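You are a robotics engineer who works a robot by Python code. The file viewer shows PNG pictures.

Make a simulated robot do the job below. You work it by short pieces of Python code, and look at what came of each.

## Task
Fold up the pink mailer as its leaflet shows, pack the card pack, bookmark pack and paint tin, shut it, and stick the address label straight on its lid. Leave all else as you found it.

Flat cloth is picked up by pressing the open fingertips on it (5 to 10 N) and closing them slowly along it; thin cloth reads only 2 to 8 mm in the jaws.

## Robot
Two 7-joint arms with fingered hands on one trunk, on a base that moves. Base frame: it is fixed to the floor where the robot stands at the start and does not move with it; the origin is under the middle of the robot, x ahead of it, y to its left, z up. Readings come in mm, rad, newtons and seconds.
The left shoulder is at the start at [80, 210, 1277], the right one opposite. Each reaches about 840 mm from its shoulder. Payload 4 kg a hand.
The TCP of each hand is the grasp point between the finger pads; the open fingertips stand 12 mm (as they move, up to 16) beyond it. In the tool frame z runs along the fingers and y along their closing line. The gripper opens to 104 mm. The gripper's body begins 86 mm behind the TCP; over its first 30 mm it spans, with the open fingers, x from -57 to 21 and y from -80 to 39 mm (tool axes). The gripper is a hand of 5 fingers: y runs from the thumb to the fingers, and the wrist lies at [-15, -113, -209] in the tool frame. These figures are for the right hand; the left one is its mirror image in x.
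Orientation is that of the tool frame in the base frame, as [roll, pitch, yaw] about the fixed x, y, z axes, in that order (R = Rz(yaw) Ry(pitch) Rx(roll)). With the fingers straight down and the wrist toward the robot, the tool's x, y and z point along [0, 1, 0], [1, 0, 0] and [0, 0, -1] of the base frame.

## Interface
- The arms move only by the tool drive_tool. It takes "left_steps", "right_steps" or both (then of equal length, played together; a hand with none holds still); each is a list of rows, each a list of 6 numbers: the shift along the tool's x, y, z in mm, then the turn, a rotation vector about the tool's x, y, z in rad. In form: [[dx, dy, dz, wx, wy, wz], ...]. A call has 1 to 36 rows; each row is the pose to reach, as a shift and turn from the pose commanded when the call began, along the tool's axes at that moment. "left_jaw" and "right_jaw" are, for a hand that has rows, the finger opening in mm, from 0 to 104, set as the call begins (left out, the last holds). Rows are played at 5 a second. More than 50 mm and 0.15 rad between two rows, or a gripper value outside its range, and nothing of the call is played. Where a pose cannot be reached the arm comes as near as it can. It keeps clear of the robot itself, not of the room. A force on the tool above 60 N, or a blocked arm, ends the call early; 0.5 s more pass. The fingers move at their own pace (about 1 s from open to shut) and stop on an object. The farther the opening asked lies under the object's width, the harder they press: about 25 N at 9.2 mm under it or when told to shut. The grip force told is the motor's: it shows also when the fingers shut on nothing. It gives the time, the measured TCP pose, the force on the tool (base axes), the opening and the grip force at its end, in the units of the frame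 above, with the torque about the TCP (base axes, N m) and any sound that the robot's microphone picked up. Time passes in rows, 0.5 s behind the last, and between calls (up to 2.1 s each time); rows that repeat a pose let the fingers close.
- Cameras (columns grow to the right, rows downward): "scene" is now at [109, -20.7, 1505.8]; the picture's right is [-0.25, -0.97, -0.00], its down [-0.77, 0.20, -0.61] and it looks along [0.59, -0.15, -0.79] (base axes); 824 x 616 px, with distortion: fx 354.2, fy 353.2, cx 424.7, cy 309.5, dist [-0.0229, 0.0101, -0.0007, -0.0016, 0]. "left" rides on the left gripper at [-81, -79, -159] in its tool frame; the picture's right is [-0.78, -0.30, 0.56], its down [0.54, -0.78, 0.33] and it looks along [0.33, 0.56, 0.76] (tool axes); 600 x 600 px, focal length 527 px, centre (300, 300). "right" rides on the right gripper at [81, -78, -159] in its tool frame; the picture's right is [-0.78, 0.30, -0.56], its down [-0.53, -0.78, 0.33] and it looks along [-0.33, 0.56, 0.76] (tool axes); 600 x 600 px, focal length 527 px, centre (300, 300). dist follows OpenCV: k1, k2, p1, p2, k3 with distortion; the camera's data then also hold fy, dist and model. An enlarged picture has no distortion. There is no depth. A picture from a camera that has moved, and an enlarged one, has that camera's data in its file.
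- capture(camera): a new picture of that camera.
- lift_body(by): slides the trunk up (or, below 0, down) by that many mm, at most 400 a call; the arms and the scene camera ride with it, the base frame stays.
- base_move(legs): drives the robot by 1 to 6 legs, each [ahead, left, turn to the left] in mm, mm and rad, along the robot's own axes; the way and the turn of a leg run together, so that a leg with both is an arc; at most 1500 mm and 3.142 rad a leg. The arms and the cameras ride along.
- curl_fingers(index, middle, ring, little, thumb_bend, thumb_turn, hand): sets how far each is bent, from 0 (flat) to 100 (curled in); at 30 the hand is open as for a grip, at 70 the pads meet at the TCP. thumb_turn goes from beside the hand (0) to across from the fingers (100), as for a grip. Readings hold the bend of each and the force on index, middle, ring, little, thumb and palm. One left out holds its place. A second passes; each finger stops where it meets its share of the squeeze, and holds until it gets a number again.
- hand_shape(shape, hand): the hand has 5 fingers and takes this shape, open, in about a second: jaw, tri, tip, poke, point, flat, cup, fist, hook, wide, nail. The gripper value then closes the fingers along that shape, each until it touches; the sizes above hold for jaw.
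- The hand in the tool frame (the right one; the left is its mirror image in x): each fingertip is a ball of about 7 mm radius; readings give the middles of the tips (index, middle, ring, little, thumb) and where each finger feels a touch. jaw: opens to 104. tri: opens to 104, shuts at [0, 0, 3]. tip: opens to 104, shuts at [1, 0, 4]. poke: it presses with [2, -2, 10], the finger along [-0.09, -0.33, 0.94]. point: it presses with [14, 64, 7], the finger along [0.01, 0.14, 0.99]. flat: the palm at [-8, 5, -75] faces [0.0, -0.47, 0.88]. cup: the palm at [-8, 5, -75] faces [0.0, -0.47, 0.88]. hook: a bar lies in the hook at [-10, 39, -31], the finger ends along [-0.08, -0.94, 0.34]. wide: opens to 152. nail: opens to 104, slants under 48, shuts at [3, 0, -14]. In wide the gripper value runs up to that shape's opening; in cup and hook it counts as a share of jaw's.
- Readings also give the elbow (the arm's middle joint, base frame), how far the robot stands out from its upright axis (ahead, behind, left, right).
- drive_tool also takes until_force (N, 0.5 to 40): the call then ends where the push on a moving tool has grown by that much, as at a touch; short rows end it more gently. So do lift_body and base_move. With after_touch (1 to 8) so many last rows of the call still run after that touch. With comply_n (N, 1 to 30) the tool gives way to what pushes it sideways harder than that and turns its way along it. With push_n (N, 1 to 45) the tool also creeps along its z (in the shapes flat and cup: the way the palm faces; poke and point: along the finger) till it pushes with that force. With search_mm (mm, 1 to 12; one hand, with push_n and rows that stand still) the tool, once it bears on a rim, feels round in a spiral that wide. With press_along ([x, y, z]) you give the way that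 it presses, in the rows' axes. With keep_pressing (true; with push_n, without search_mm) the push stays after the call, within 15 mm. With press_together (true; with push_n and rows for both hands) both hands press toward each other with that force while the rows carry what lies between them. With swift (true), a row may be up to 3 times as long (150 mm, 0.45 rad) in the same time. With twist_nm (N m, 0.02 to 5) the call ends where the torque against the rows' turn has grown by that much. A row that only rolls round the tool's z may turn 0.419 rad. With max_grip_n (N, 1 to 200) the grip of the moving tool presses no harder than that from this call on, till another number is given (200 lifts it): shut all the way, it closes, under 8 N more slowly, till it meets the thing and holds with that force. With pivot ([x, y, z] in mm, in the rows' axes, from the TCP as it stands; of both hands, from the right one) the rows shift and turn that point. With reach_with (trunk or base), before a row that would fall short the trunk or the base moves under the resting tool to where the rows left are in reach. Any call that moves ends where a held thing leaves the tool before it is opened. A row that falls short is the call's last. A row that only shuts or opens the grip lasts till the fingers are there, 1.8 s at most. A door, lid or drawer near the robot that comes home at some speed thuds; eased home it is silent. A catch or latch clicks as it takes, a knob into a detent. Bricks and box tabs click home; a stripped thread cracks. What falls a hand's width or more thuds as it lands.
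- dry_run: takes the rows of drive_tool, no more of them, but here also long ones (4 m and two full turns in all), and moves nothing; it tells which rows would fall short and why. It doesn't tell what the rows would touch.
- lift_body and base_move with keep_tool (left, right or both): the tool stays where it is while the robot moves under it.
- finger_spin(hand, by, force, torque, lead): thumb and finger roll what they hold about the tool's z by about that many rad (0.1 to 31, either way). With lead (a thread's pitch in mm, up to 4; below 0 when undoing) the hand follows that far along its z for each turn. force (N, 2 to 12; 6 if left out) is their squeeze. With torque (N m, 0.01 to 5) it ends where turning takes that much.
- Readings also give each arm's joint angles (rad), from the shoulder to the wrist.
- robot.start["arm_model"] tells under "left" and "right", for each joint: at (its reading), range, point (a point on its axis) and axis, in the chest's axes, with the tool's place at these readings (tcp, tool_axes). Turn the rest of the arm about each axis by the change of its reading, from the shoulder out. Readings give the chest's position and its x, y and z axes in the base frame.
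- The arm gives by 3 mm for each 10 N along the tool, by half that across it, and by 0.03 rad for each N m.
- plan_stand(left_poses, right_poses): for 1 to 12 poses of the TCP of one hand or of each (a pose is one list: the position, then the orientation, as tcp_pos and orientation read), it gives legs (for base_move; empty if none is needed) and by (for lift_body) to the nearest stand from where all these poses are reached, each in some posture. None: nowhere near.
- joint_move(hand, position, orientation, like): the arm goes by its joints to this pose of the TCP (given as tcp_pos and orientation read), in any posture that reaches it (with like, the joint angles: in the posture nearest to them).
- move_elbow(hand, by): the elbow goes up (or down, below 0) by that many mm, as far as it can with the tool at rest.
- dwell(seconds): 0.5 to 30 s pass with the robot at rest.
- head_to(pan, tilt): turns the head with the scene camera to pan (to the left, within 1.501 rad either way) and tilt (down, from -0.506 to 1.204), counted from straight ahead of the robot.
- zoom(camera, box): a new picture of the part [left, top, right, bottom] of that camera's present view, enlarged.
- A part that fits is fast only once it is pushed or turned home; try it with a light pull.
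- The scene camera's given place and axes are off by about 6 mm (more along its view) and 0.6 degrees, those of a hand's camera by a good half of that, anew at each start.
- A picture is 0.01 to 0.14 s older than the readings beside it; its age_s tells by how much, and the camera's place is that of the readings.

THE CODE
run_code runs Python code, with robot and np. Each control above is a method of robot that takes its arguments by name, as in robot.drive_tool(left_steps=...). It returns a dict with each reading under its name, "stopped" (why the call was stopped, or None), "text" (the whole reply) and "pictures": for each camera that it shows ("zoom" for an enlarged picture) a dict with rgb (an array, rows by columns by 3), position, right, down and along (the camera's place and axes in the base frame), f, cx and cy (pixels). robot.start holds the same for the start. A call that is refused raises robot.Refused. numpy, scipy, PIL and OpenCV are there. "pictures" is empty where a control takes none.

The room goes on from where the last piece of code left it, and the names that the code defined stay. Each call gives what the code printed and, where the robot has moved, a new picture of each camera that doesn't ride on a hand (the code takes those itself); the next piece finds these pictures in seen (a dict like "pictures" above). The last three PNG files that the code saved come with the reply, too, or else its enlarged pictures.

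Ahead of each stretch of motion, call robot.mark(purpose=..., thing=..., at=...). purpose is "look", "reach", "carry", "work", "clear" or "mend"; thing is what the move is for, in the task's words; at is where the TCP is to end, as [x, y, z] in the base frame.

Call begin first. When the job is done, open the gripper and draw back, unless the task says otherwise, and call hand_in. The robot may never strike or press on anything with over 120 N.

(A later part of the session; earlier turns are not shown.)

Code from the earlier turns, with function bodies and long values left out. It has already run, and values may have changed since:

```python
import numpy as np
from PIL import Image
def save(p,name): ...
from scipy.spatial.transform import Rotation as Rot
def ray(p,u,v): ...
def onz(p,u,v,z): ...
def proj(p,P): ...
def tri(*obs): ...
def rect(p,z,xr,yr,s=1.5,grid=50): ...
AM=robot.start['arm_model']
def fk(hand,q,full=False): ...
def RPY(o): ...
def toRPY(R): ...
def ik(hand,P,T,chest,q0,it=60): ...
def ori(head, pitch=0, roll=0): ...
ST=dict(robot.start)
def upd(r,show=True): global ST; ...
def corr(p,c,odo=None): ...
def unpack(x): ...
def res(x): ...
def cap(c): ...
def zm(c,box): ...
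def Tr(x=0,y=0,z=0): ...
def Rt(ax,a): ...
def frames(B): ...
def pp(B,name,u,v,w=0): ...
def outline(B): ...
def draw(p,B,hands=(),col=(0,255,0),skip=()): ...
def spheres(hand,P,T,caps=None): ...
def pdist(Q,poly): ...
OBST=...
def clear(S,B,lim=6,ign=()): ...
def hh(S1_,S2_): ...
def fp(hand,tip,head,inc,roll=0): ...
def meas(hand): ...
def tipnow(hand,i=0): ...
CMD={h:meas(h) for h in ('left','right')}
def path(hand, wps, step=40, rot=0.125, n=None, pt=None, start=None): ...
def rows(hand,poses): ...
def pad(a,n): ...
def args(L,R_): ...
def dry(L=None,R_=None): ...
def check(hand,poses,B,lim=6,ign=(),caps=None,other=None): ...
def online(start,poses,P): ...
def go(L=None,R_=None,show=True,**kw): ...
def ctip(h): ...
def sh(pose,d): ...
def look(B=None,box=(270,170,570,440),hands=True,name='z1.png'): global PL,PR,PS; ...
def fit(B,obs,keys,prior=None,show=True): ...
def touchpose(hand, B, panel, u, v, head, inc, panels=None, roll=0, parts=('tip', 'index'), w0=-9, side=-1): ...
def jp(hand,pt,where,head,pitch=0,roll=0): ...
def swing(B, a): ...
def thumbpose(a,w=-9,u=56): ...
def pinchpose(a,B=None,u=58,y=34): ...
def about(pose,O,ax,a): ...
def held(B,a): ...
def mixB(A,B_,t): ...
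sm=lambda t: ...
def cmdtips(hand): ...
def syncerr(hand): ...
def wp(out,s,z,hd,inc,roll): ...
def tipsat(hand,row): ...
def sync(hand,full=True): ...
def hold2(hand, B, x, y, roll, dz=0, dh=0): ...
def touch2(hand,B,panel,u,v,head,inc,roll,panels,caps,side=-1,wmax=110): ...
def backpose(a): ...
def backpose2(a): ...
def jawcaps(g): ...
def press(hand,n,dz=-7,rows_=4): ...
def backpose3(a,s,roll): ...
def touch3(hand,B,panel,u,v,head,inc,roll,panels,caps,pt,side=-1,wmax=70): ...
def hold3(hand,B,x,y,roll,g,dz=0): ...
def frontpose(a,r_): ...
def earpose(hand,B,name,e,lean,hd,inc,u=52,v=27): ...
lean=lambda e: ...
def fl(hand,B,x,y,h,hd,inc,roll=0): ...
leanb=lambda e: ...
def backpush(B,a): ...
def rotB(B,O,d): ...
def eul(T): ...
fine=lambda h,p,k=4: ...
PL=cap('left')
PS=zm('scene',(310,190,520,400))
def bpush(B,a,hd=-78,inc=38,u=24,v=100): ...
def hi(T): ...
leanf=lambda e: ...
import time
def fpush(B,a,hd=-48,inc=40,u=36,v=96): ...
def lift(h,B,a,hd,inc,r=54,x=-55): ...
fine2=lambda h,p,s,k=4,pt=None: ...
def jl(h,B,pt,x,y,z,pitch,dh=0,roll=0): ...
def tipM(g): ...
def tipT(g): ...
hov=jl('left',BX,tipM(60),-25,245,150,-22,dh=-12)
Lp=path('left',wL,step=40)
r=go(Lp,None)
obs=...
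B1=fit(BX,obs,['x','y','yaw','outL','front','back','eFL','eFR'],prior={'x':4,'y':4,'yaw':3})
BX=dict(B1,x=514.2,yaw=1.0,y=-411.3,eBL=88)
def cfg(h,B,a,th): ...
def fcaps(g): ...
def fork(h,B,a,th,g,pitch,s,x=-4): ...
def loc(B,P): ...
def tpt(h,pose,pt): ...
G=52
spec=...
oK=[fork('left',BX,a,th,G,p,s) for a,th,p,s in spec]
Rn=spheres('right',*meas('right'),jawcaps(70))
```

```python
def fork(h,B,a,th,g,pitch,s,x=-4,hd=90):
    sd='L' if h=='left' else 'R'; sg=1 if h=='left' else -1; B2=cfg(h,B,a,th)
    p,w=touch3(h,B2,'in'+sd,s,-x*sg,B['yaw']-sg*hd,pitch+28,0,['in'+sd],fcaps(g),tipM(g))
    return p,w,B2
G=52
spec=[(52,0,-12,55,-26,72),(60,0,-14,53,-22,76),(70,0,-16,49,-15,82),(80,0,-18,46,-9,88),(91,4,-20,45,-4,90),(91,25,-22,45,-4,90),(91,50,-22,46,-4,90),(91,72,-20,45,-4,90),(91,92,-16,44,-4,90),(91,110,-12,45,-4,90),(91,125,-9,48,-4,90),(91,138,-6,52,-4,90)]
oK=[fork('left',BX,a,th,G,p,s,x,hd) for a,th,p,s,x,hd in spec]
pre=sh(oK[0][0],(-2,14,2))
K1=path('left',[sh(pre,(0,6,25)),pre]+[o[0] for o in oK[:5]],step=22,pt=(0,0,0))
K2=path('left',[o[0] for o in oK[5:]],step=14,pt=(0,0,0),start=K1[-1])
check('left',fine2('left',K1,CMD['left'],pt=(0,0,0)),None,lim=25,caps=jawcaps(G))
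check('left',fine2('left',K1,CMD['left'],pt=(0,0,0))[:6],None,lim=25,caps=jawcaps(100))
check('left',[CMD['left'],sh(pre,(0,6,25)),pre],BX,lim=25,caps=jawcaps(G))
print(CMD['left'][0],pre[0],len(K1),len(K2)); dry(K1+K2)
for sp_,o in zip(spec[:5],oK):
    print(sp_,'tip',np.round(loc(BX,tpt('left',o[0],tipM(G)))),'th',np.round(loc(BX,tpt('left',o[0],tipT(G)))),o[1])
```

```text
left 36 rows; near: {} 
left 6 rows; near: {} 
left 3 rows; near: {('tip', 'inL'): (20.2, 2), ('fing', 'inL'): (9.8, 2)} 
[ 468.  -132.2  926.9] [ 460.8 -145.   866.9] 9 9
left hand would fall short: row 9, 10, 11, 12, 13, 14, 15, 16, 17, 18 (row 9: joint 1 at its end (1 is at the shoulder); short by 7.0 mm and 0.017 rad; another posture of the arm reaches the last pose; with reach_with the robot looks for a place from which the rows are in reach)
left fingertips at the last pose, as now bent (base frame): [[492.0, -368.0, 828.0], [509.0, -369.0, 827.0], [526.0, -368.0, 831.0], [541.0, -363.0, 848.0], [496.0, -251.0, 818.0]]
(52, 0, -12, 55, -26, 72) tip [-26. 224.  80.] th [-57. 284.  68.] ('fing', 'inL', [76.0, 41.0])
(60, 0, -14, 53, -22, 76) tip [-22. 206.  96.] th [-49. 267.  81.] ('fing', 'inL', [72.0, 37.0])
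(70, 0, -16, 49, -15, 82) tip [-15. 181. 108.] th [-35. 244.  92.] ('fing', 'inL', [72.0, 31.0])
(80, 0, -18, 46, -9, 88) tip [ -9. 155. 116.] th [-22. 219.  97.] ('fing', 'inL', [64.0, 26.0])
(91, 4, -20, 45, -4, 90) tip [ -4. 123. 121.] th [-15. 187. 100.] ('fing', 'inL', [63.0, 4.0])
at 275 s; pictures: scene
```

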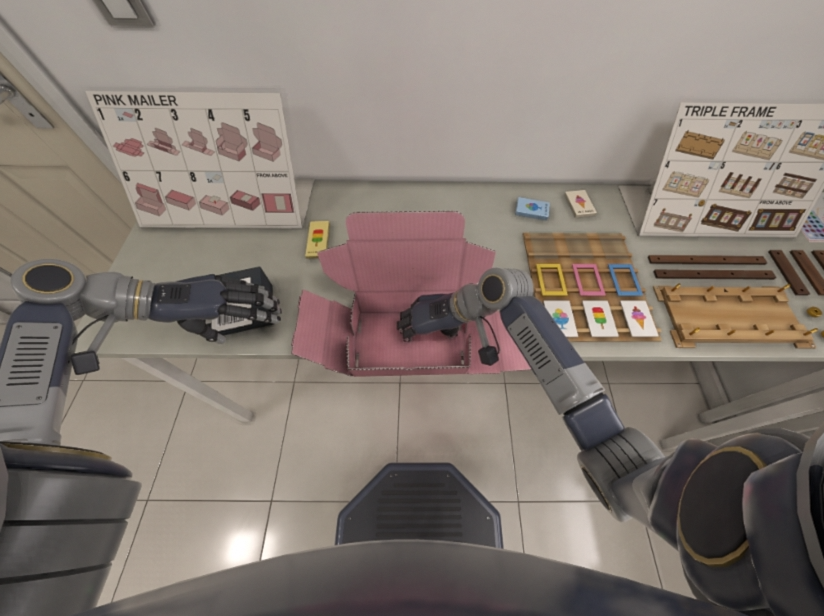

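```python
ch=np.array(ST['chest position']); qn=np.array(ST['left_joint angles'])
def ikfix(hand,P,T,chest,q0,j=0,it=80):
    lo,hi=np.array(AM[hand]['range']).T; q=np.array(q0,float); Pc=np.array(P)-np.array(chest)
    for k in range(it):
        p,R,pts,axs=fk(hand,q,True)
        e=np.r_[(Pc-p)/300,Rot.from_matrix(T@R.T).as_rotvec()]
        J=np.vstack([np.cross(axs,p-pts).T/300,axs.T]); J[:,j]=0
        dq=J.T@np.linalg.solve(J@J.T+1e-4*np.eye(6),e); dq*=min(1,0.3/max(1e-9,np.abs(dq).max())); q=np.clip(q+dq,lo,hi)
    p,R=fk(hand,q); return q,np.linalg.norm(Pc-p)+300*np.linalg.norm(Rot.from_matrix(T@R.T).as_rotvec())
def jpath(q0,q1,n=12): return [(lambda a:(a[0]+ch,a[1]))(fk('left',q0+(q1-q0)*t)) for t in np.linspace(0,1,n)]
for name,pose in (('hov',CMD['left']),('up',sh(CMD['left'],(-40,40,70)))):
    q0,e0=ikfix('left',*pose,ch,qn)
    for q1_ in (0.3,0.6,0.9,1.2,1.5):
        q,e=ikfix('left',*pose,ch,[q1_,0.5,-0.4,1.5,1.2,-1.7,-1.5])
        if e<2:
            J=jpath(q0,q); X=np.array([p for p,T in J])
            print(name,np.round(q,2).tolist(),'min',X.min(0).round(),'max',X.max(0).round())
```

```text
hov [1.2, 0.48, -0.61, 1.43, 1.36, -2.0, -1.52] min [ 337. -342.  834.] max [ 488. -132.  934.]
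hov [1.5, 0.68, -1.17, 1.43, 1.67, -1.74, -1.51] min [ 355. -381.  845.] max [ 528. -132.  990.]
at 275 s; pictures: none, as the robot has not moved
```

```python
q0,_=ikfix('left',*CMD['left'],ch,qn)
rng=np.random.default_rng(0); res=[]
lo,hi_=np.array(AM['left']['range']).T
for k in range(1500):
    P=np.array([rng.uniform(330,500),rng.uniform(-240,20),rng.uniform(880,1040)]); hd=rng.uniform(-85,-35); pit=rng.uniform(-45,5)
    q,e=ikfix('left',P,ori(hd,pit),ch,[rng.uniform(-0.3,1.3),0.4,-0.4,1.6,1.2,-1.7,-1.4],it=25)
    if e>1 or q[1]<0.15 or np.min(np.minimum(q-lo,hi_-q))<0.1: continue
    J=jpath(q0,q,10); X=np.array([p for p,T in J])
    if X[:,2].min()<min(P[2],927)-35: continue
    ln=np.linalg.norm(np.diff(X,axis=0),axis=1).sum()+np.linalg.norm(P-pre[0])+150*Rot.from_matrix(ori(hd,pit)@pre[1].T).magnitude()
    res.append((ln,P,hd,pit,q,X))
res.sort(key=lambda a:a[0]); print(len(res))
for ln,P,hd,pit,q,X in res[:14]:
    J=jpath(q0,q,16); m={}
    for p in J:
        for k,v in clear(spheres('left',*p,jawcaps(104)),BX,lim=70).items(): m[k[1]]=min(m.get(k[1],1e9),v)
    print(round(ln),P.round(),round(hd),round(pit),q.round(2).tolist(),X.min(0).round(),X.max(0).round(),m)
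```

```text
0
at 275 s; pictures: none, as the robot has not moved
```

```python
import itertools
tail=[pre,oK[2][0],oK[4][0],oK[8][0],oK[11][0]]
good=[]
t0=time.time()
for X_,Y_,Z_,hd,pit in itertools.product((400,360,320),(-150,-220),(830,890),(-45,-65),(-15,)):
    W=(np.array([X_,Y_,Z_],float),ori(hd,pit))
    Lq=path('left',[W]+tail,step=45,rot=0.14,pt=(0,0,0))
    tx=robot.dry_run(**args(Lq,None))['text'].split('\n')[0]
    print(X_,Y_,Z_,hd,pit,len(Lq),tx[:150])
print(time.time()-t0)
```

```text
400 -150 830 -45 -15 14 left hand would fall short: row 11, 12, 13, 14 (row 11: joint 1 at its end (1 is at the shoulder); short by 7.0 mm and 0.017 rad; another posture of t
400 -150 830 -65 -15 18 left hand would fall short: row 13, 14, 15, 16, 17, 18 (row 13: joint 1 at its end (1 is at the shoulder); short by 8.0 mm and 0.017 rad; another post
400 -150 890 -45 -15 14 left hand would fall short: row 11, 12, 13, 14 (row 11: joint 1 at its end (1 is at the shoulder); short by 7.0 mm and 0.017 rad; another posture of t
400 -150 890 -65 -15 13 left hand would fall short: row 9, 10, 11, 12, 13 (row 9: joint 1 at its end (1 is at the shoulder); short by 8.0 mm and 0.017 rad; another posture of
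400 -220 830 -45 -15 18 left hand would fall short: row 14, 15, 16, 17, 18 (row 14: joint 1 at its end (1 is at the shoulder); short by 4.0 mm and 0.017 rad; another posture 
400 -220 830 -65 -15 20 left hand would fall short: row 15, 16, 17, 18, 19, 20 (row 15: joint 1 at its end (1 is at the shoulder); short by 6.0 mm and 0.017 rad; another post
400 -220 890 -45 -15 14 left hand would fall short: row 11, 12, 13, 14 (row 11: joint 1 at its end (1 is at the shoulder); short by 7.0 mm and 0.017 rad; another posture of t
400 -220 890 -65 -15 17 left hand would fall short: row 13, 14, 15, 16, 17 (row 13: joint 1 at its end (1 is at the shoulder); short by 20.0 mm and 0.017 rad; another posture
360 -150 830 -45 -15 18 every row is in reach
360 -150 830 -65 -15 20 left hand would fall short: row 15, 16, 17, 18, 19, 20 (row 15: joint 1 at its end (1 is at the shoulder); short by 4.0 mm and 0.017 rad; another post
360 -150 890 -45 -15 14 every row is in reach
360 -150 890 -65 -15 17 left hand would fall short: row 13, 14, 15, 16, 17 (row 13: joint 1 at its end (1 is at the shoulder); short by 19.0 mm and 0.017 rad; another posture
360 -220 830 -45 -15 21 every row is in reach
360 -220 830 -65 -15 22 left hand would fall short: row 18, 19, 20, 21, 22 (row 18: joint 1 at its end (1 is at the shoulder); short by 30.0 mm and 0.017 rad; another posture
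360 -220 890 -45 -15 18 every row is in reach
360 -220 890 -65 -15 20 left hand would fall short: row 16, 17, 18, 19, 20 (row 16: joint 1 at its end (1 is at the shoulder); short by 29.0 mm and 0.017 rad; another posture
320 -150 830 -45 -15 22 every row is in reach
320 -150 830 -65 -15 23 left hand would fall short: row 18, 19, 20, 21, 22, 23 (row 18: joint 1 at its end (1 is at the shoulder); short by 4.0 mm and 0.017 rad; another post
320 -150 890 -45 -15 20 left hand would fall short: row 16, 17, 18, 19, 20 (row 16: joint 1 at its end (1 is at the shoulder); short by 10.0 mm and 0.017 rad; another posture
320 -150 890 -65 -15 21 left hand would fall short: row 17, 18, 19, 20, 21 (row 17: joint 1 at its end (1 is at the shoulder); short by 22.0 mm and 0.017 rad; another posture
320 -220 830 -45 -15 24 every row is in reach
320 -220 830 -65 -15 24 left hand would fall short: row 20, 21, 22, 23, 24 (row 20: joint 1 at its end (1 is at the shoulder); short by 28.0 mm and 0.017 rad; another posture
320 -220 890 -45 -15 22 every row is in reach
320 -220 890 -65 -15 23 left hand would fall short: row 19, 20, 21, 22, 23 (row 19: joint 1 at its end (1 is at the shoulder); short by 29.0 mm and 0.017 rad; another posture
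13.080028057098389
at 281 s; pictures: scene
```

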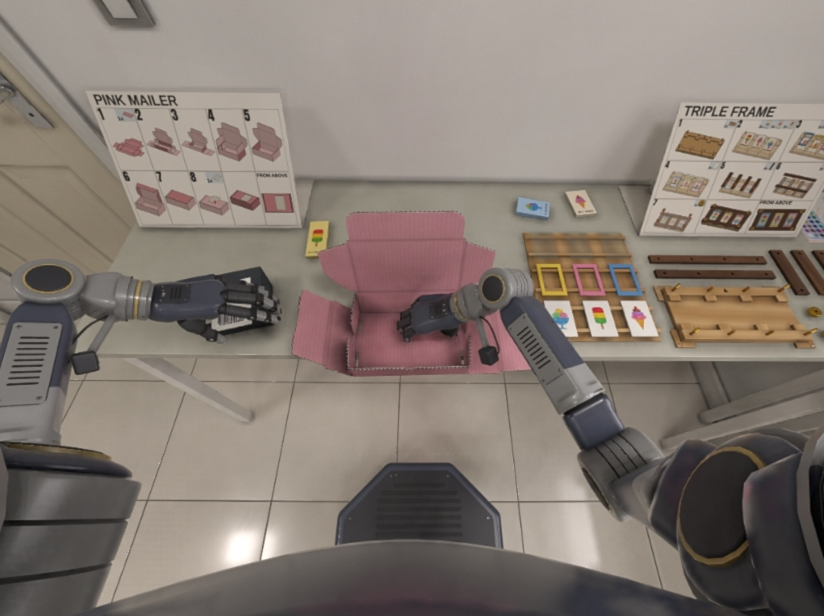

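```python
W=(np.array([358,-150,892.]),ori(-45,-15))
K0=path('left',[W,pre],step=45,rot=0.14,pt=(0,0,0))
K1=path('left',[o[0] for o in oK[:5]],step=22,pt=(0,0,0),start=K0[-1])
K2=path('left',[o[0] for o in oK[5:]],step=14,pt=(0,0,0),start=K1[-1])
check('left',fine2('left',K0,CMD['left'],pt=(0,0,0)),BX,lim=25,caps=jawcaps(G))
check('left',fine2('left',K0,CMD['left'],pt=(0,0,0))[:12],BX,lim=25,caps=jawcaps(100))
tx=robot.dry_run(**args(K0+K1+K2,None))['text']; print(len(K0),tx)
if tx.startswith('every'):
    robot.mark(purpose='reach',thing='left inner panel of the mailer',at=[float(v) for v in pre[0]])
    r=go(K0,None,left_jaw=G)
    print(ST['left_fingertips'],ST['left_elbow'])
    dry(K1+K2)
```

```text
left 32 rows; near: {('fing', 'inL'): (9.5, 30), ('tip', 'inL'): (17.6, 28)} 
left 12 rows; near: {} 
8 left hand would fall short: row 14, 15, 16, 17, 18, 19, 20, 21, 22, 23 (row 14: joint 1 at its end (1 is at the shoulder); short by 8.0 mm and 0.017 rad; another posture of the arm reaches the last pose; with reach_with the robot looks for a place from which the rows are in reach)
left fingertips at the last pose, as now bent (base frame): [[492.0, -368.0, 828.0], [509.0, -369.0, 827.0], [526.0, -368.0, 831.0], [541.0, -363.0, 848.0], [496.0, -251.0, 818.0]]
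at 283 s; pictures: scene
```

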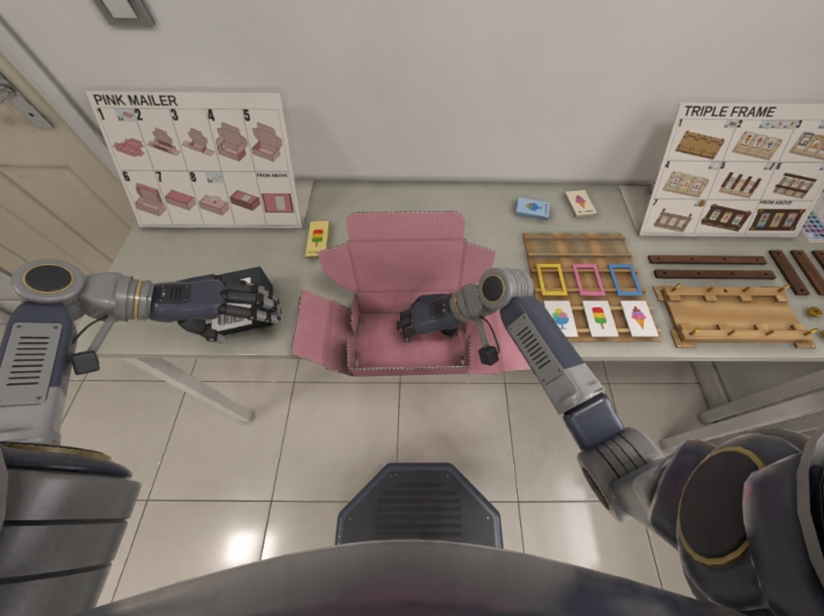

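```python
def trial(Ws,show=True):
    K0=path('left',[(np.array(p,float),ori(h_,pi)) for p,h_,pi in Ws]+[pre],step=45,rot=0.14,pt=(0,0,0))
    tx=robot.dry_run(**args(K0+K1+K2,None))['text'].split('\n')[0]
    if show: print(Ws,len(K0),tx[:70])
    return K0,tx.startswith('every')
for W1 in (((390,-150,890),-45,-15),((370,-160,885),-45,-15),((350,-170,880),-42,-15)):
    for W2 in (((425,-160,875),-48,-12),((440,-150,872),-55,-12),((430,-165,875),-42,-8)):
        trial([W1,W2])
```

```text
[((390, -150, 890), -45, -15), ((425, -160, 875), -48, -12)] 8 every row is in reach
[((390, -150, 890), -45, -15), ((440, -150, 872), -55, -12)] 8 every row is in reach
[((390, -150, 890), -45, -15), ((430, -165, 875), -42, -8)] 9 every row is in reach
[((370, -160, 885), -45, -15), ((425, -160, 875), -48, -12)] 11 every row is in reach
[((370, -160, 885), -45, -15), ((440, -150, 872), -55, -12)] 10 every row is in reach
[((370, -160, 885), -45, -15), ((430, -165, 875), -42, -8)] 12 every row is in reach
[((350, -170, 880), -42, -15), ((425, -160, 875), -48, -12)] 13 every row is in reach
[((350, -170, 880), -42, -15), ((440, -150, 872), -55, -12)] 12 every row is in reach
[((350, -170, 880), -42, -15), ((430, -165, 875), -42, -8)] 15 every row is in reach
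at 286 s; pictures: scene
```

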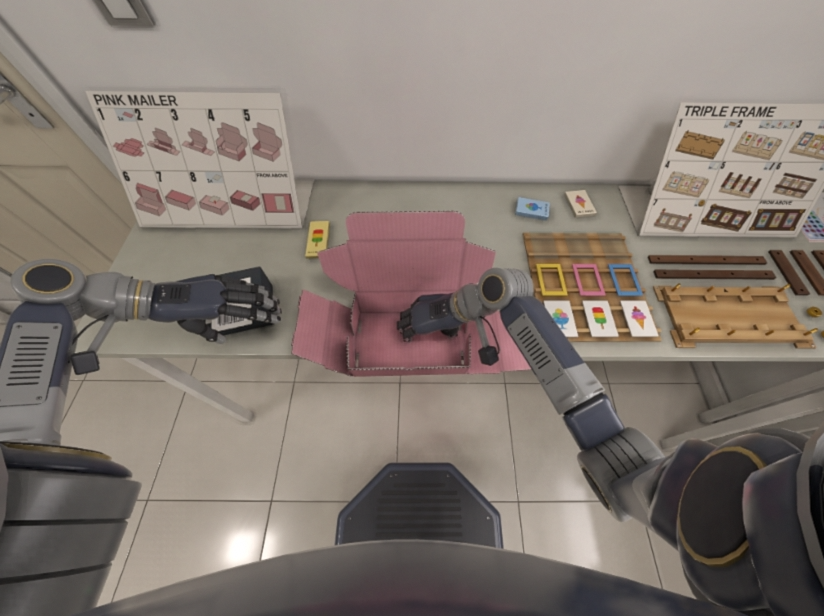

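```python
K0,ok=trial([((376,-156,887),-45,-15),((430,-152,874),-49,-12)])
check('left',fine2('left',K0,CMD['left'],pt=(0,0,0)),BX,lim=25,caps=jawcaps(G))
if ok:
    robot.mark(purpose='reach',thing='left inner panel of the mailer',at=[float(v) for v in pre[0]])
    r=go(K0,None,left_jaw=G)
    print(ST['left_fingertips'],ST['left_elbow'],tipM(G),tipT(G))
    dry(K1+K2)
    look(BX,(300,190,510,400))
```

```text
[((376, -156, 887), -45, -15), ((430, -152, 874), -49, -12)] 10 every row is in reach
left 40 rows; near: {('tip', 'inL'): (14.6, 25), ('fing', 'inL'): (8.4, 28)} 
t 291.1 stopped: None
left [460.7, -145.9, 866.2] [2.939, -0.001, 0.333] F [-0.3, 0.0, -0.1] gap 51.3 ff [0.1, 0.0, 0.0, 0.0, 0.0, 0.1]
right [520.6, -451.2, 794.0] [3.122, 0.163, -3.122] F [-1.2, -0.9, 20.1] gap 70.0 ff [7.5, 0.1, 0.0, 0.1, 12.0, 0.1]
  > right_still pressing with: 20
  > right_touch: [[9.7, 45.4, 11.6], -, -, -, [2.6, -50.7, 10.7]]
  > left joints allow a turn about the tool's z of: [0.698, -3.142]
  left tip [ 465.5 -178.6  869.2] err 1.2 q [-1.47, -0.61, 1.72, 1.55, 1.45, -1.54, -1.45]
[[-6.1, 32.4, 3.6], [10.7, 33.3, 4.4], [27.8, 34.4, 0.3], [43.0, 36.5, -11.6], [0.2, -34.4, 3.0]] [131.3, -55.5, 1010.9] (-11, 33.0, 8.5) (0, -34.0, 6.5)
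left hand would fall short: row 6, 7, 8, 9, 10, 11, 12, 13, 14, 15 (row 6: joint 1 at its end (1 is at the shoulder); short by 9.0 mm and 0.017 rad; another posture of the arm reaches the last pose; with reach_with the robot looks for a place from which the rows are in reach)
left fingertips at the last pose, as now bent (base frame): [[492.0, -343.0, 824.0], [509.0, -343.0, 824.0], [525.0, -343.0, 828.0], [541.0, -344.0, 841.0], [497.0, -276.0, 818.0]]
at 291 s; pictures: scene, z1.png, z2.png
```

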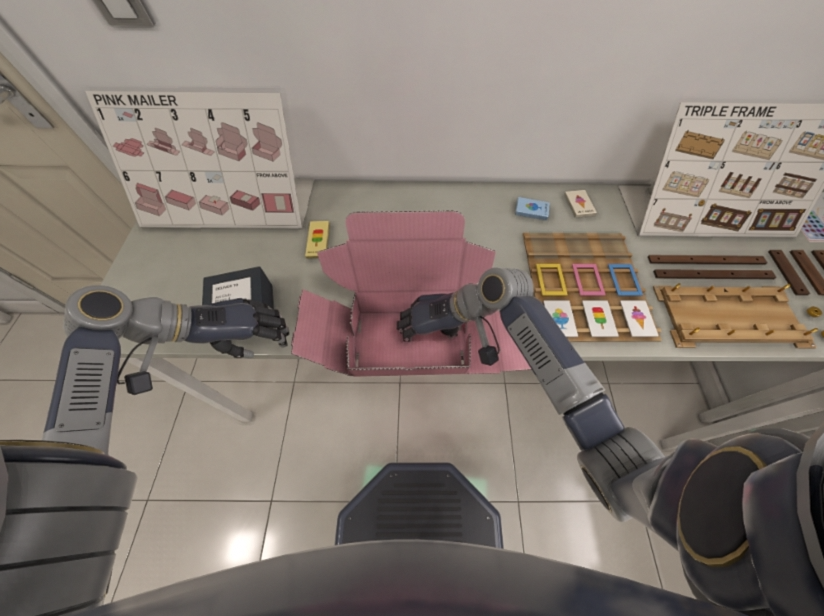

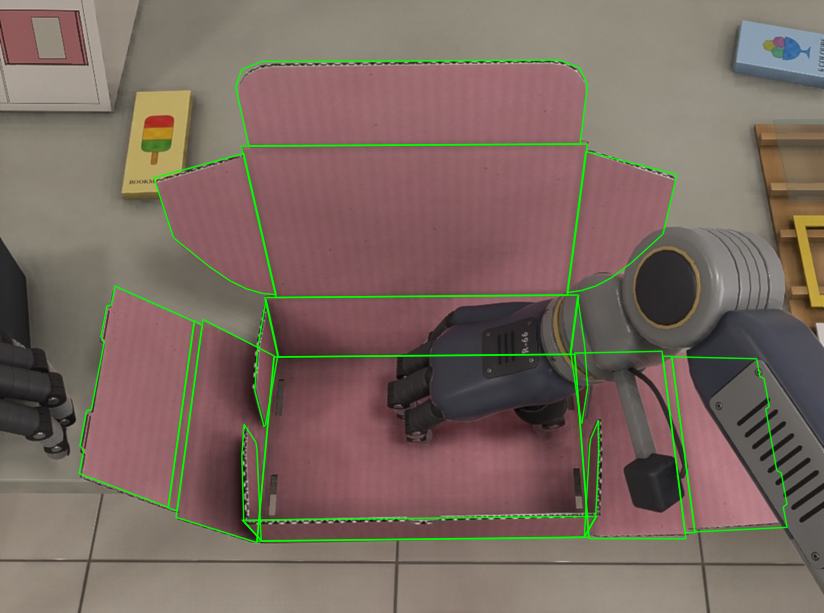

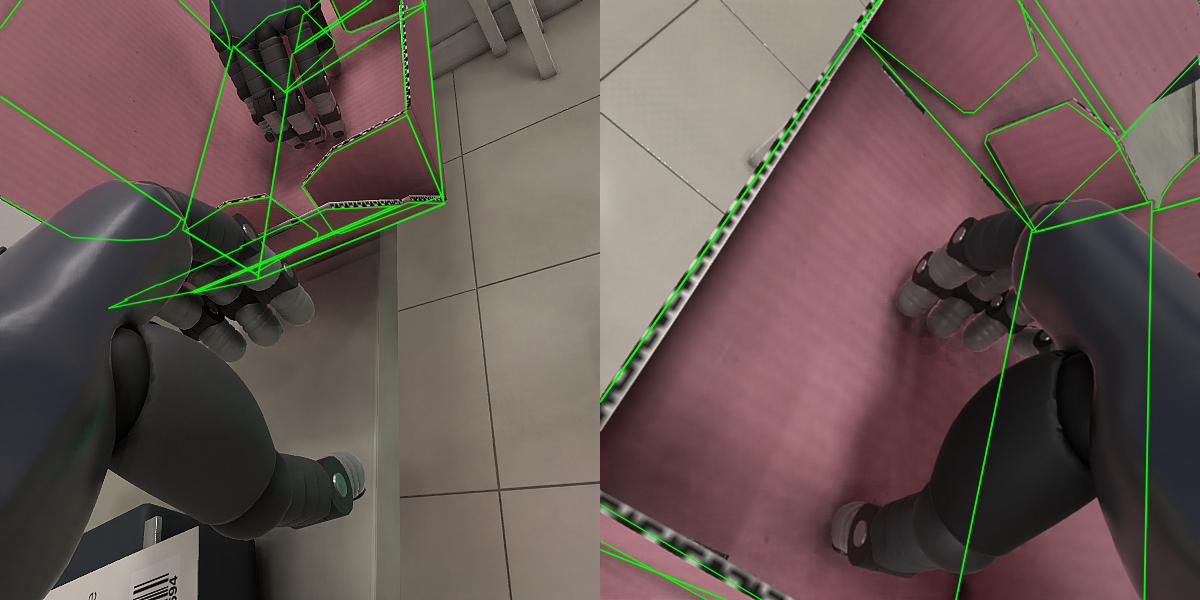

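```python
def jawcaps(g):
    t=g/104; l=lambda a,c:tuple(np.array(a)*(1-t)+np.array(c)*t); out=[]
    for x,dz in ((6,0),(-11,0.8),(-28,-3.5)):
        tip=np.array(l((x,7,4+dz),(x,59,3+dz))); dip=np.array(l((x,23,-7+dz),(x,62,-16+dz))); pip=np.array(l((x,36,-26+dz),(x,55,-40+dz)))
        out+=[('tip',tip,tip*0.5+dip*0.5,7),('fing',dip,pip,9),('fing',pip,(x,19,-66.5+dz*0.5),9)]
    lt=np.array(l((-42,10,-12),(-43,57,-19)))+4*t*(1-t)*np.array([0,3,4])
    out+=[('lit',lt,l((-45,30,-38),(-45,46,-52)),8),('lit',l((-45,30,-38),(-45,46,-52)),(-46,12,-74),9)]
    tt=np.array(l((0,-8,3),(0,-60,2))); ip=l((3,-21,-14),(3,-54,-19)); mc=l((6,-29,-48),(5,-42,-51))
    return out+[('ttip',tt,ip,8),('thumb',ip,mc,10),('thumb',mc,(12,-27,-85),15)]
def tipM(g): t=g/104; return (-11,7+52*t,4.4)
def tipI(g): t=g/104; return (6,7+52*t,3.6)
def tipT(g): t=g/104; return (0,-8-52*t,3)
def fork(h,B,a,th,g,pitch,s,x=-4,hd=90,roll=0):
    sd='L' if h=='left' else 'R'; sg=1 if h=='left' else -1; B2=cfg(h,B,a,th)
    p,w=touch3(h,B2,'in'+sd,s,-x*sg,B['yaw']-sg*hd,pitch+28,sg*roll,['in'+sd],fcaps(g),tipI(g))
    return p,w,B2
def mkfork(h,B,ro,hd=90,x=-10):
    spec=[(52,0,-12,55,-42,72,0),(60,0,-14,53,-38,75,.25),(70,0,-16,49,-30,79,.55),(80,0,-18,46,-22,83,.85),(91,4,-20,45,x-4,hd-3,1),(91,25,-22,45,x,hd,1),(91,50,-22,46,x,hd,1),(91,72,-20,45,x,hd,1),(91,92,-17,44,x,hd,1),(91,110,-14,45,x,hd,1),(91,125,-11,48,x,hd,1),(91,138,-8,52,x,hd,1)]
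    return [fork(h,B,a,th,G,p,s,xx,hh_,ro*k) for a,th,p,s,xx,hh_,k in spec]
for ro,hd in ((8,88),(12,88),(16,88),(20,88),(12,82)):
    o_=mkfork('left',BX,ro,hd)
    Ka=path('left',[o[0] for o in o_[:5]],step=22,pt=(0,0,0)); Kb=path('left',[o[0] for o in o_[5:]],step=14,pt=(0,0,0),start=Ka[-1])
    end=sh(Kb[-1],(0,22,-10))
    print(ro,hd,len(Ka),len(Kb),robot.dry_run(**args(Ka+Kb+[end],None))['text'].split('\n')[0][:160])
```

```text
8 88 6 9 left hand would fall short: row 10, 11, 12, 13, 14, 15, 16 (row 10: joint 1 at its end (1 is at the shoulder); short by 4.0 mm and 0.0 rad; another posture of t
12 88 6 9 every row is in reach
16 88 6 9 every row is in reach
20 88 6 9 every row is in reach
12 82 6 9 every row is in reach
at 291 s; pictures: scene
```

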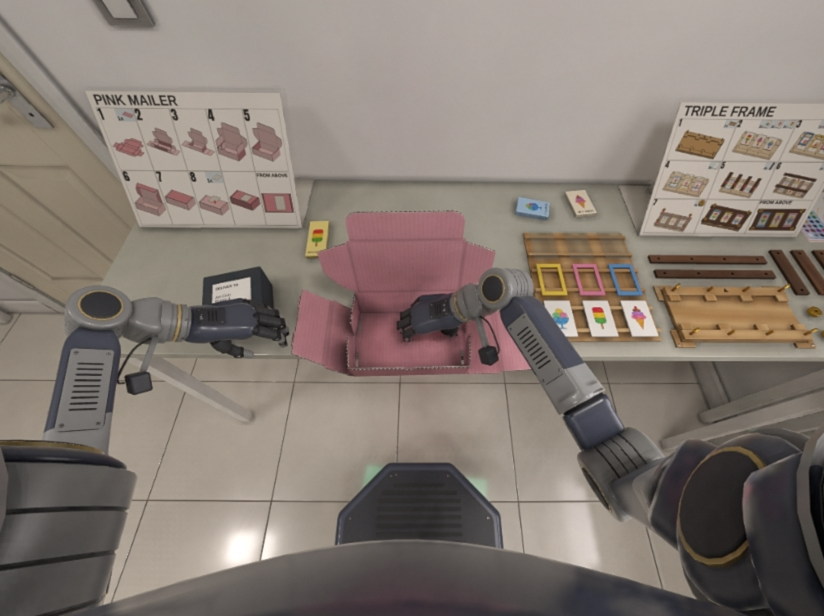

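```python
oK=mkfork('left',BX,16,88)
Rn=spheres('right',*meas('right'),jawcaps(70))
for o in oK:
    S=spheres('left',*o[0],jawcaps(G))
    print(round(o[2]['outL']),round(o[2]['spL']*2),'tip',np.round(loc(BX,tpt('left',o[0],tipI(G)))),'th',np.round(loc(BX,tpt('left',o[0],tipT(G)))),o[1],hh(S,Rn)[0],{k:v for k,v in clear(S,o[2],lim=10).items() if k[1]!='inL' or k[0] not in('tip','fing','lit')})
Ka=path('left',[o[0] for o in oK[:5]],step=20,pt=(0,0,0)); Kb=path('left',[o[0] for o in oK[5:9]],step=14,pt=(0,0,0),start=Ka[-1])
print(len(Ka),len(Kb))
```

```text
52 0 tip [-42. 219.  84.] th [-57. 284.  71.] ('fing', 'inL', [77.0, 40.0]) 197 {}
60 0 tip [-38. 203.  98.] th [-48. 268.  82.] ('fing', 'inL', [71.0, 38.0]) 186 {}
70 0 tip [-30. 180. 109.] th [-34. 245.  92.] ('fing', 'inL', [70.0, 33.0]) 168 {}
80 0 tip [-22. 155. 116.] th [-19. 220.  98.] ('fing', 'inL', [69.0, 27.0]) 148 {}
91 4 tip [-14. 124. 121.] th [ -8. 188. 101.] ('fing', 'inL', [62.0, 18.0]) 122 {}
91 25 tip [-10. 101. 119.] th [  0. 164.  97.] ('tip', 'inL', [45.0, 10.0]) 101 {}
91 50 tip [-10.  81. 110.] th [  0. 144.  88.] ('tip', 'inL', [46.0, 10.0]) 80 {}
91 72 tip [-10.  70.  95.] th [ -0. 134.  75.] ('tip', 'inL', [45.0, 10.0]) 63 {}
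91 92 tip [-10.  65.  79.] th [ -1. 130.  62.] ('tip', 'inL', [44.0, 10.0]) 50 {('ttip', 'outL'): 5.5, ('ttip', 'spL'): 7.0}
91 110 tip [-10.  64.  64.] th [ -2. 129.  50.] ('tip', 'inL', [45.0, 10.0]) 43 {('ttip', 'eFL'): 9.5, ('ttip', 'outL'): 4.8}
91 125 tip [-10.  65.  50.] th [ -3. 131.  40.] ('tip', 'inL', [48.0, 10.0]) 36 {('ttip', 'eFL'): 9.8, ('ttip', 'outL'): 6.1}
91 138 tip [-10.  68.  37.] th [ -4. 134.  30.] ('tip', 'inL', [52.0, 10.0]) 35 {('ttip', 'outL'): 9.3}
7 6
at 291 s; pictures: none, as the robot has not moved
```

```python
robot.mark(purpose='work',thing='left inner panel: roll over',at=[float(v) for v in Kb[-1][0]])
r=go(Ka+Kb,None)
print(ST['left_fingertips'],ST['left_elbow'])
look(oK[8][2],(310,190,520,400))
```

```text
t 294.0 stopped: None
left [508.6, -313.9, 858.3] [2.837, -0.28, 0.051] F [-0.7, 2.5, 4.5] gap 52.3 ff [4.2, 0.1, 0.0, 0.0, 0.0, 0.0]
right [520.7, -451.2, 794.0] [3.122, 0.163, -3.122] F [-1.4, -1.0, 19.6] gap 70.0 ff [7.1, 0.0, 0.0, 0.0, 12.6, 0.0]
  > left_touch: [[-10.2, 37.3, 11.7], -, -, -, -]
  > right_still pressing with: 20
  > right_touch: [[10.4, 46.0, 11.2], -, -, -, [2.2, -51.3, 10.0]]
  > left joints allow a turn about the tool's z of: [0.0, -3.491]
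  left tip [ 502.9 -347.7  863.1] err 1.0 q [-1.78, -0.44, 1.65, 1.6, 1.36, -1.28, -1.64]
[[-5.8, 33.9, 3.7], [10.7, 33.3, 4.4], [27.8, 34.4, 0.3], [43.0, 36.5, -11.6], [0.2, -34.4, 3.0]] [173.6, -92.8, 988.5]
at 294 s; pictures: scene, z1.png, z2.png
```

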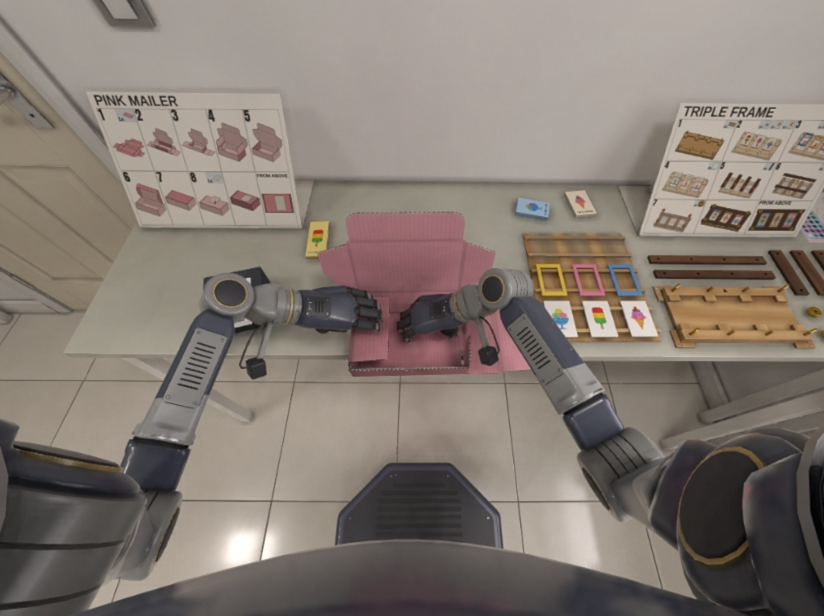

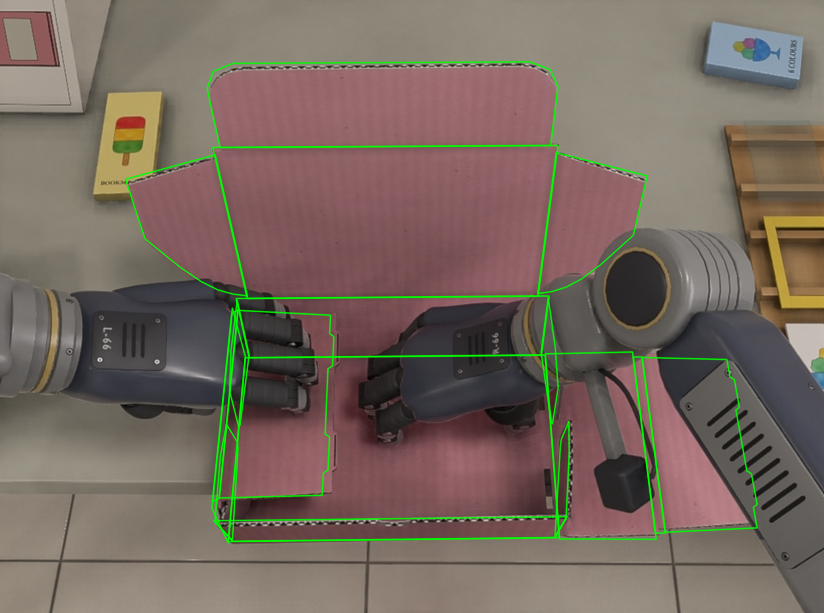

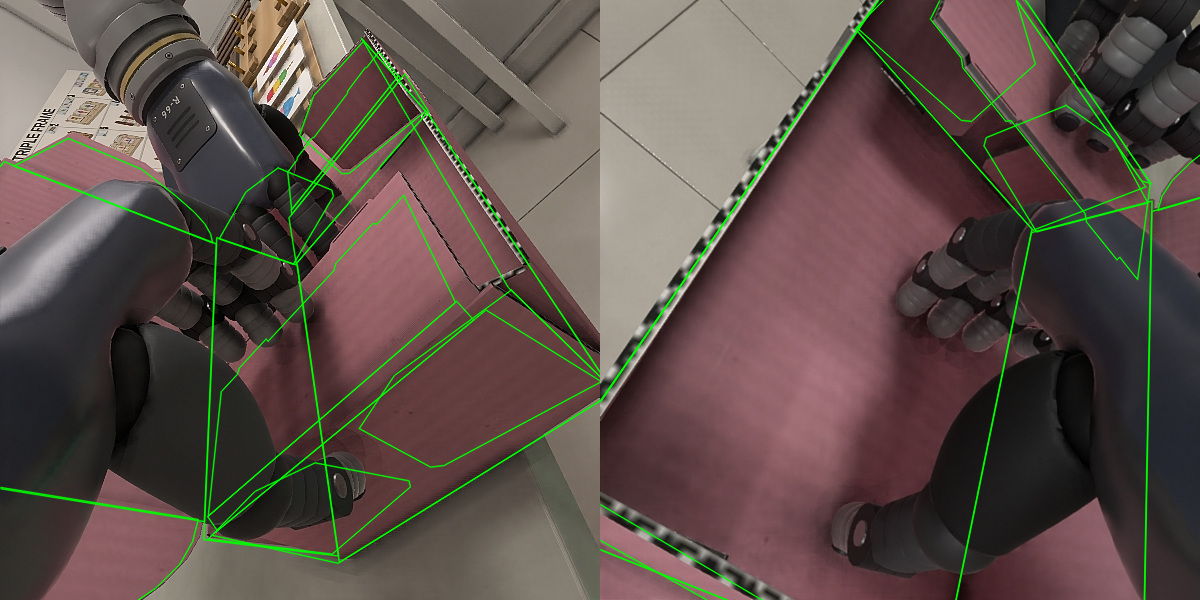

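```python
Image.fromarray(PL['rgb']).resize((1200,1200),Image.LANCZOS).save('z2.png')
Z=zm('scene',(340,290,420,385)); save(Z,'z1.png')
```

```text
at 294 s; pictures: z2.png, z1.png
```

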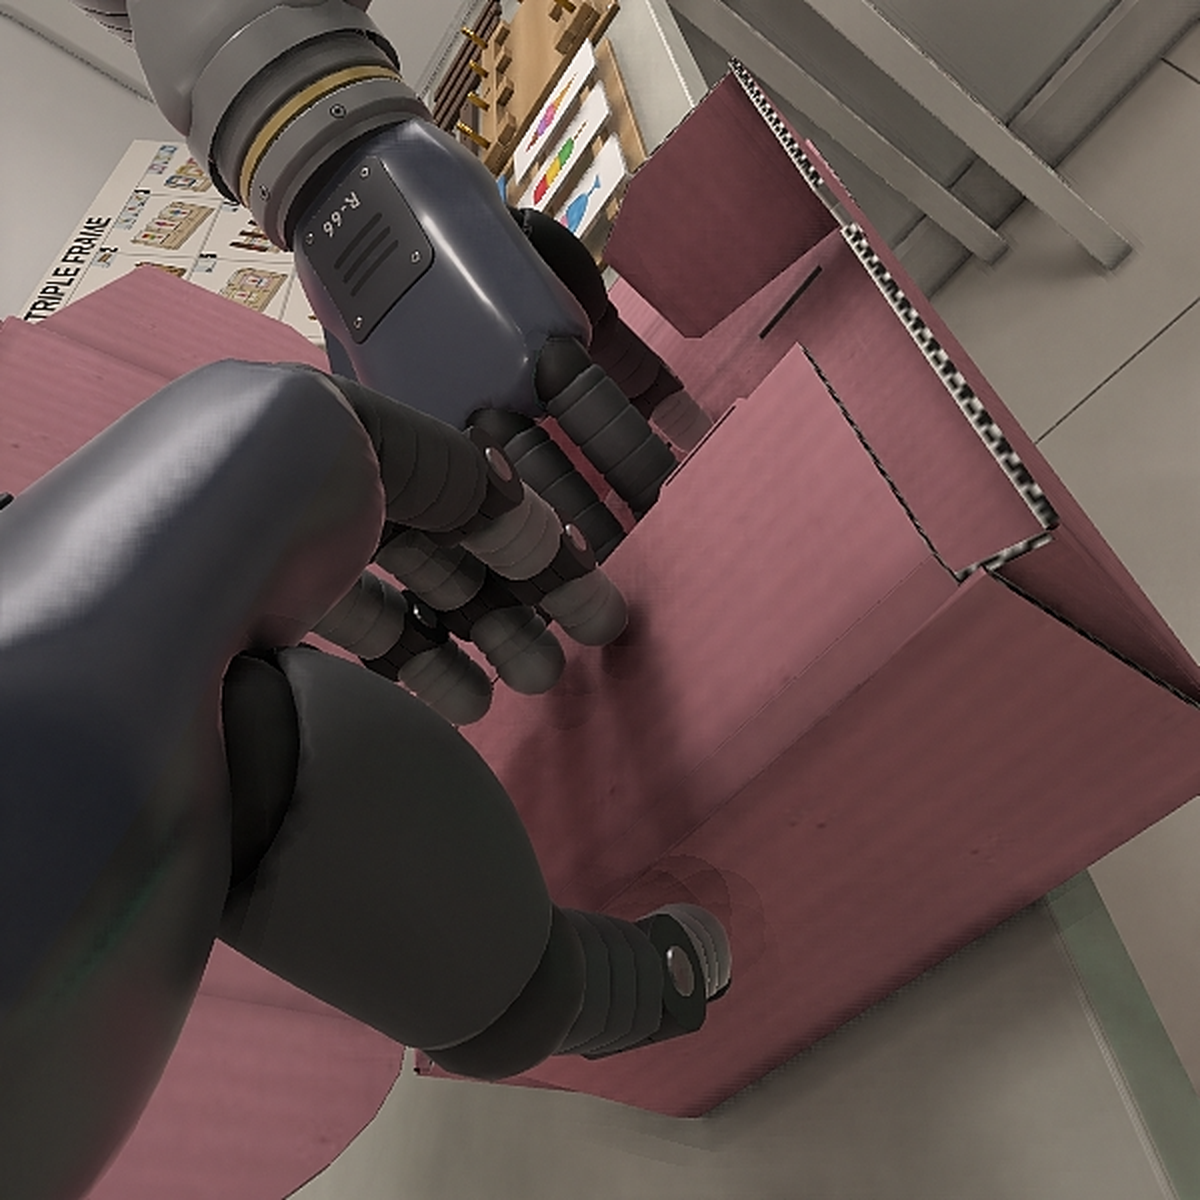

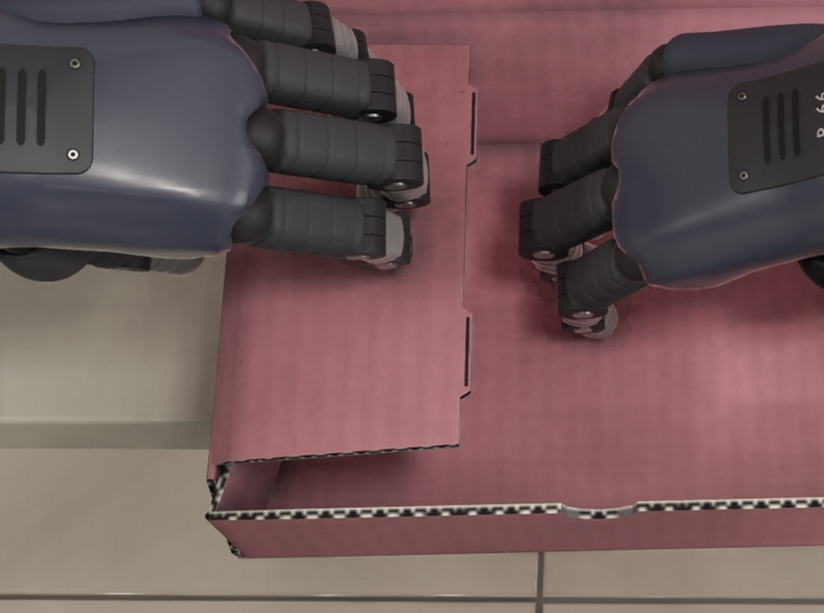

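```python
Kc=path('left',[o[0] for o in oK[9:]],step=10,pt=(0,0,0))
print(len(Kc))
robot.mark(purpose='work',thing='left inner panel: roll over',at=[float(v) for v in Kc[-1][0]])
r=go(Kc,None)
print(ST['left_fingertips'],ST['left_elbow'])
look(oK[-1][2],(310,190,520,400))
```

```text
4
t 295.5 stopped: None
left [505.6, -310.8, 821.0] [2.995, -0.283, 0.05] F [-0.2, -0.7, 4.2] gap 52.0 ff [3.5, 0.0, 0.0, 0.1, 0.0, 0.0]
right [520.7, -451.4, 794.0] [3.122, 0.163, -3.122] F [-1.9, -0.8, 18.8] gap 69.9 ff [7.3, 0.0, 0.0, 0.0, 12.3, 0.0]
  > left_touch: [[-7.0, 30.1, 5.3], -, -, -, -]
  > right_still pressing with: 20
  > right_touch: [[10.4, 46.6, 10.7], -, -, -, [1.2, -50.6, 10.3]]
  > left joints allow a turn about the tool's z of: [0.0, -3.491]
  left tip [ 501.1 -344.   819.7] err 1.9 q [-1.74, -0.41, 1.54, 1.6, 1.16, -1.2, -1.57]
[[-6.3, 32.7, 4.3], [10.7, 33.3, 4.4], [27.8, 34.4, 0.3], [43.0, 36.5, -11.6], [0.2, -34.4, 3.0]] [169.6, -97.3, 986.8]
at 296 s; pictures: scene, z1.png, z2.png
```

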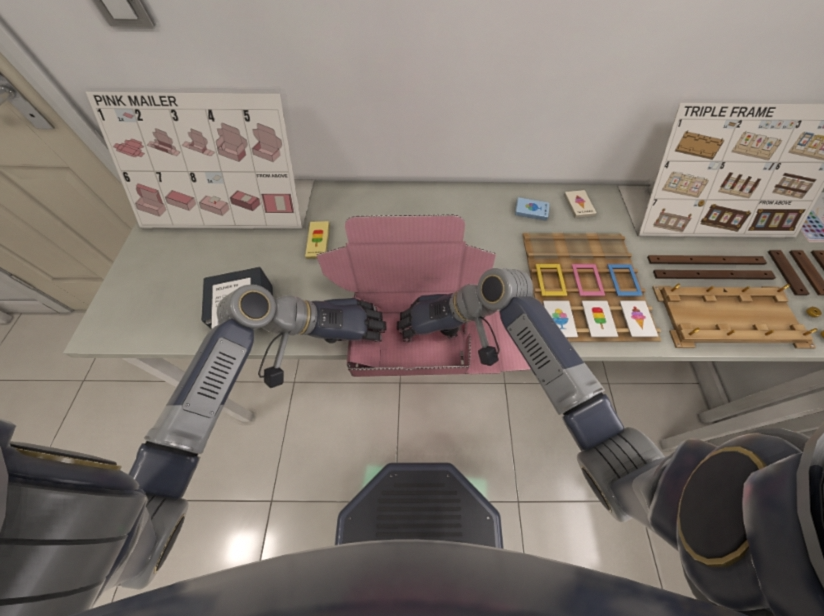

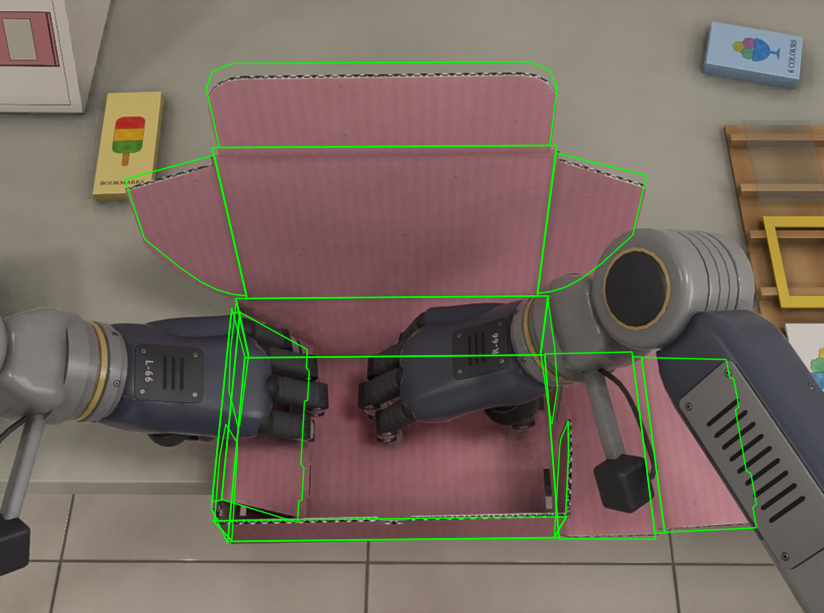

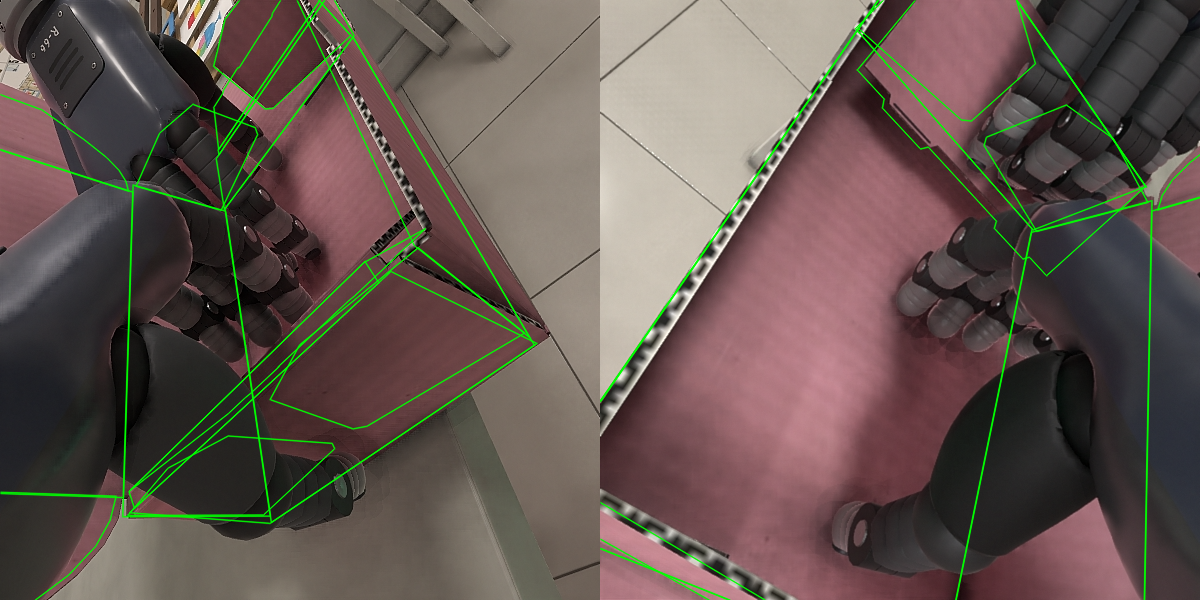

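```python
fin=jl('left',BX,(0,0,3),-7,112.5,27,-3,dh=-1,roll=16)
print(fin[0],CMD['left'][0])
Kd=path('left',[fin],n=2,pt=(0,0,0))
robot.mark(purpose='work',thing='left inner panel: press tabs into slots',at=[float(v) for v in fin[0]])
r=go(Kd,None,left_jaw=28,max_grip_n=18)
if not r['stopped']:
    r=go([fin]*3,None,left_jaw=0)
print(ST['left_fingertips'],ST['left_grasp_force'])
BL=dict(BX,outL=90,spL=90,inL=90,eFL=90,eBL=90,back=84,front=82)
look(BL,(310,190,520,400))
```

```text
[ 504.4 -298.8  812.9] [ 507.3 -310.4  820.4]
t 296.5 stopped: None
left [504.5, -304.6, 816.5] [3.075, -0.285, 0.038] F [-0.5, -5.5, 8.7] gap 48.0 ff [6.6, 2.5, 1.1, 0.0, 0.0, 0.0]
right [520.1, -452.5, 794.3] [3.122, 0.165, -3.122] F [-1.5, 0.4, 19.3] gap 69.5 ff [6.3, 0.1, 0.0, 0.1, 12.5, 0.0]
  > left_touch: [[-6.2, 30.9, 5.9], [8.6, 30.3, 8.4], [26.2, 22.5, 3.8], -, -]
  > right_still pressing with: 20
  > right_touch: [[9.7, 46.9, 10.8], -, -, -, [1.2, -50.6, 10.3]]
  > left joints allow a turn about the tool's z of: [0.0, -3.491]
  left tip [ 501.6 -338.9  813.7] err 6.8 q [-1.75, -0.43, 1.51, 1.63, 1.08, -1.19, -1.5]
t 302.2 stopped: None
left [504.5, -304.4, 816.5] [3.076, -0.285, 0.039] F [0.1, -5.9, 9.0] gap 47.9 ff [6.4, 2.1, 1.0, 0.0, 0.0, 0.0]
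right [520.1, -452.5, 794.3] [3.122, 0.165, -3.122] F [-2.6, 0.9, 19.3] gap 69.5 ff [6.2, 0.1, 0.1, 0.1, 12.8, 0.0]
  > left_mean force: [-0.28, -5.96, 8.23]
  > left_touch: [[-5.6, 31.5, 6.4], [9.0, 29.5, 8.6], [27.4, 22.9, 3.9], -, -]
  > right_mean force: [-1.51, 0.22, 19.15]
  > right_still pressing with: 20
  > right_touch: [[10.0, 46.7, 11.4], -, -, -, [0.8, -49.9, 10.2]]
  > left joints allow a turn about the tool's z of: [0.0, -3.491]
  left tip [ 501.7 -338.7  813.7] err 6.7 q [-1.75, -0.43, 1.51, 1.63, 1.08, -1.19, -1.5]
[[-4.8, 34.0, 3.8], [11.3, 32.8, 2.9], [26.8, 27.4, 1.9], [42.6, 28.7, -12.4], [-0.2, -25.5, 1.9]] 4.5
at 303 s; pictures: scene, z1.png, z2.png
```

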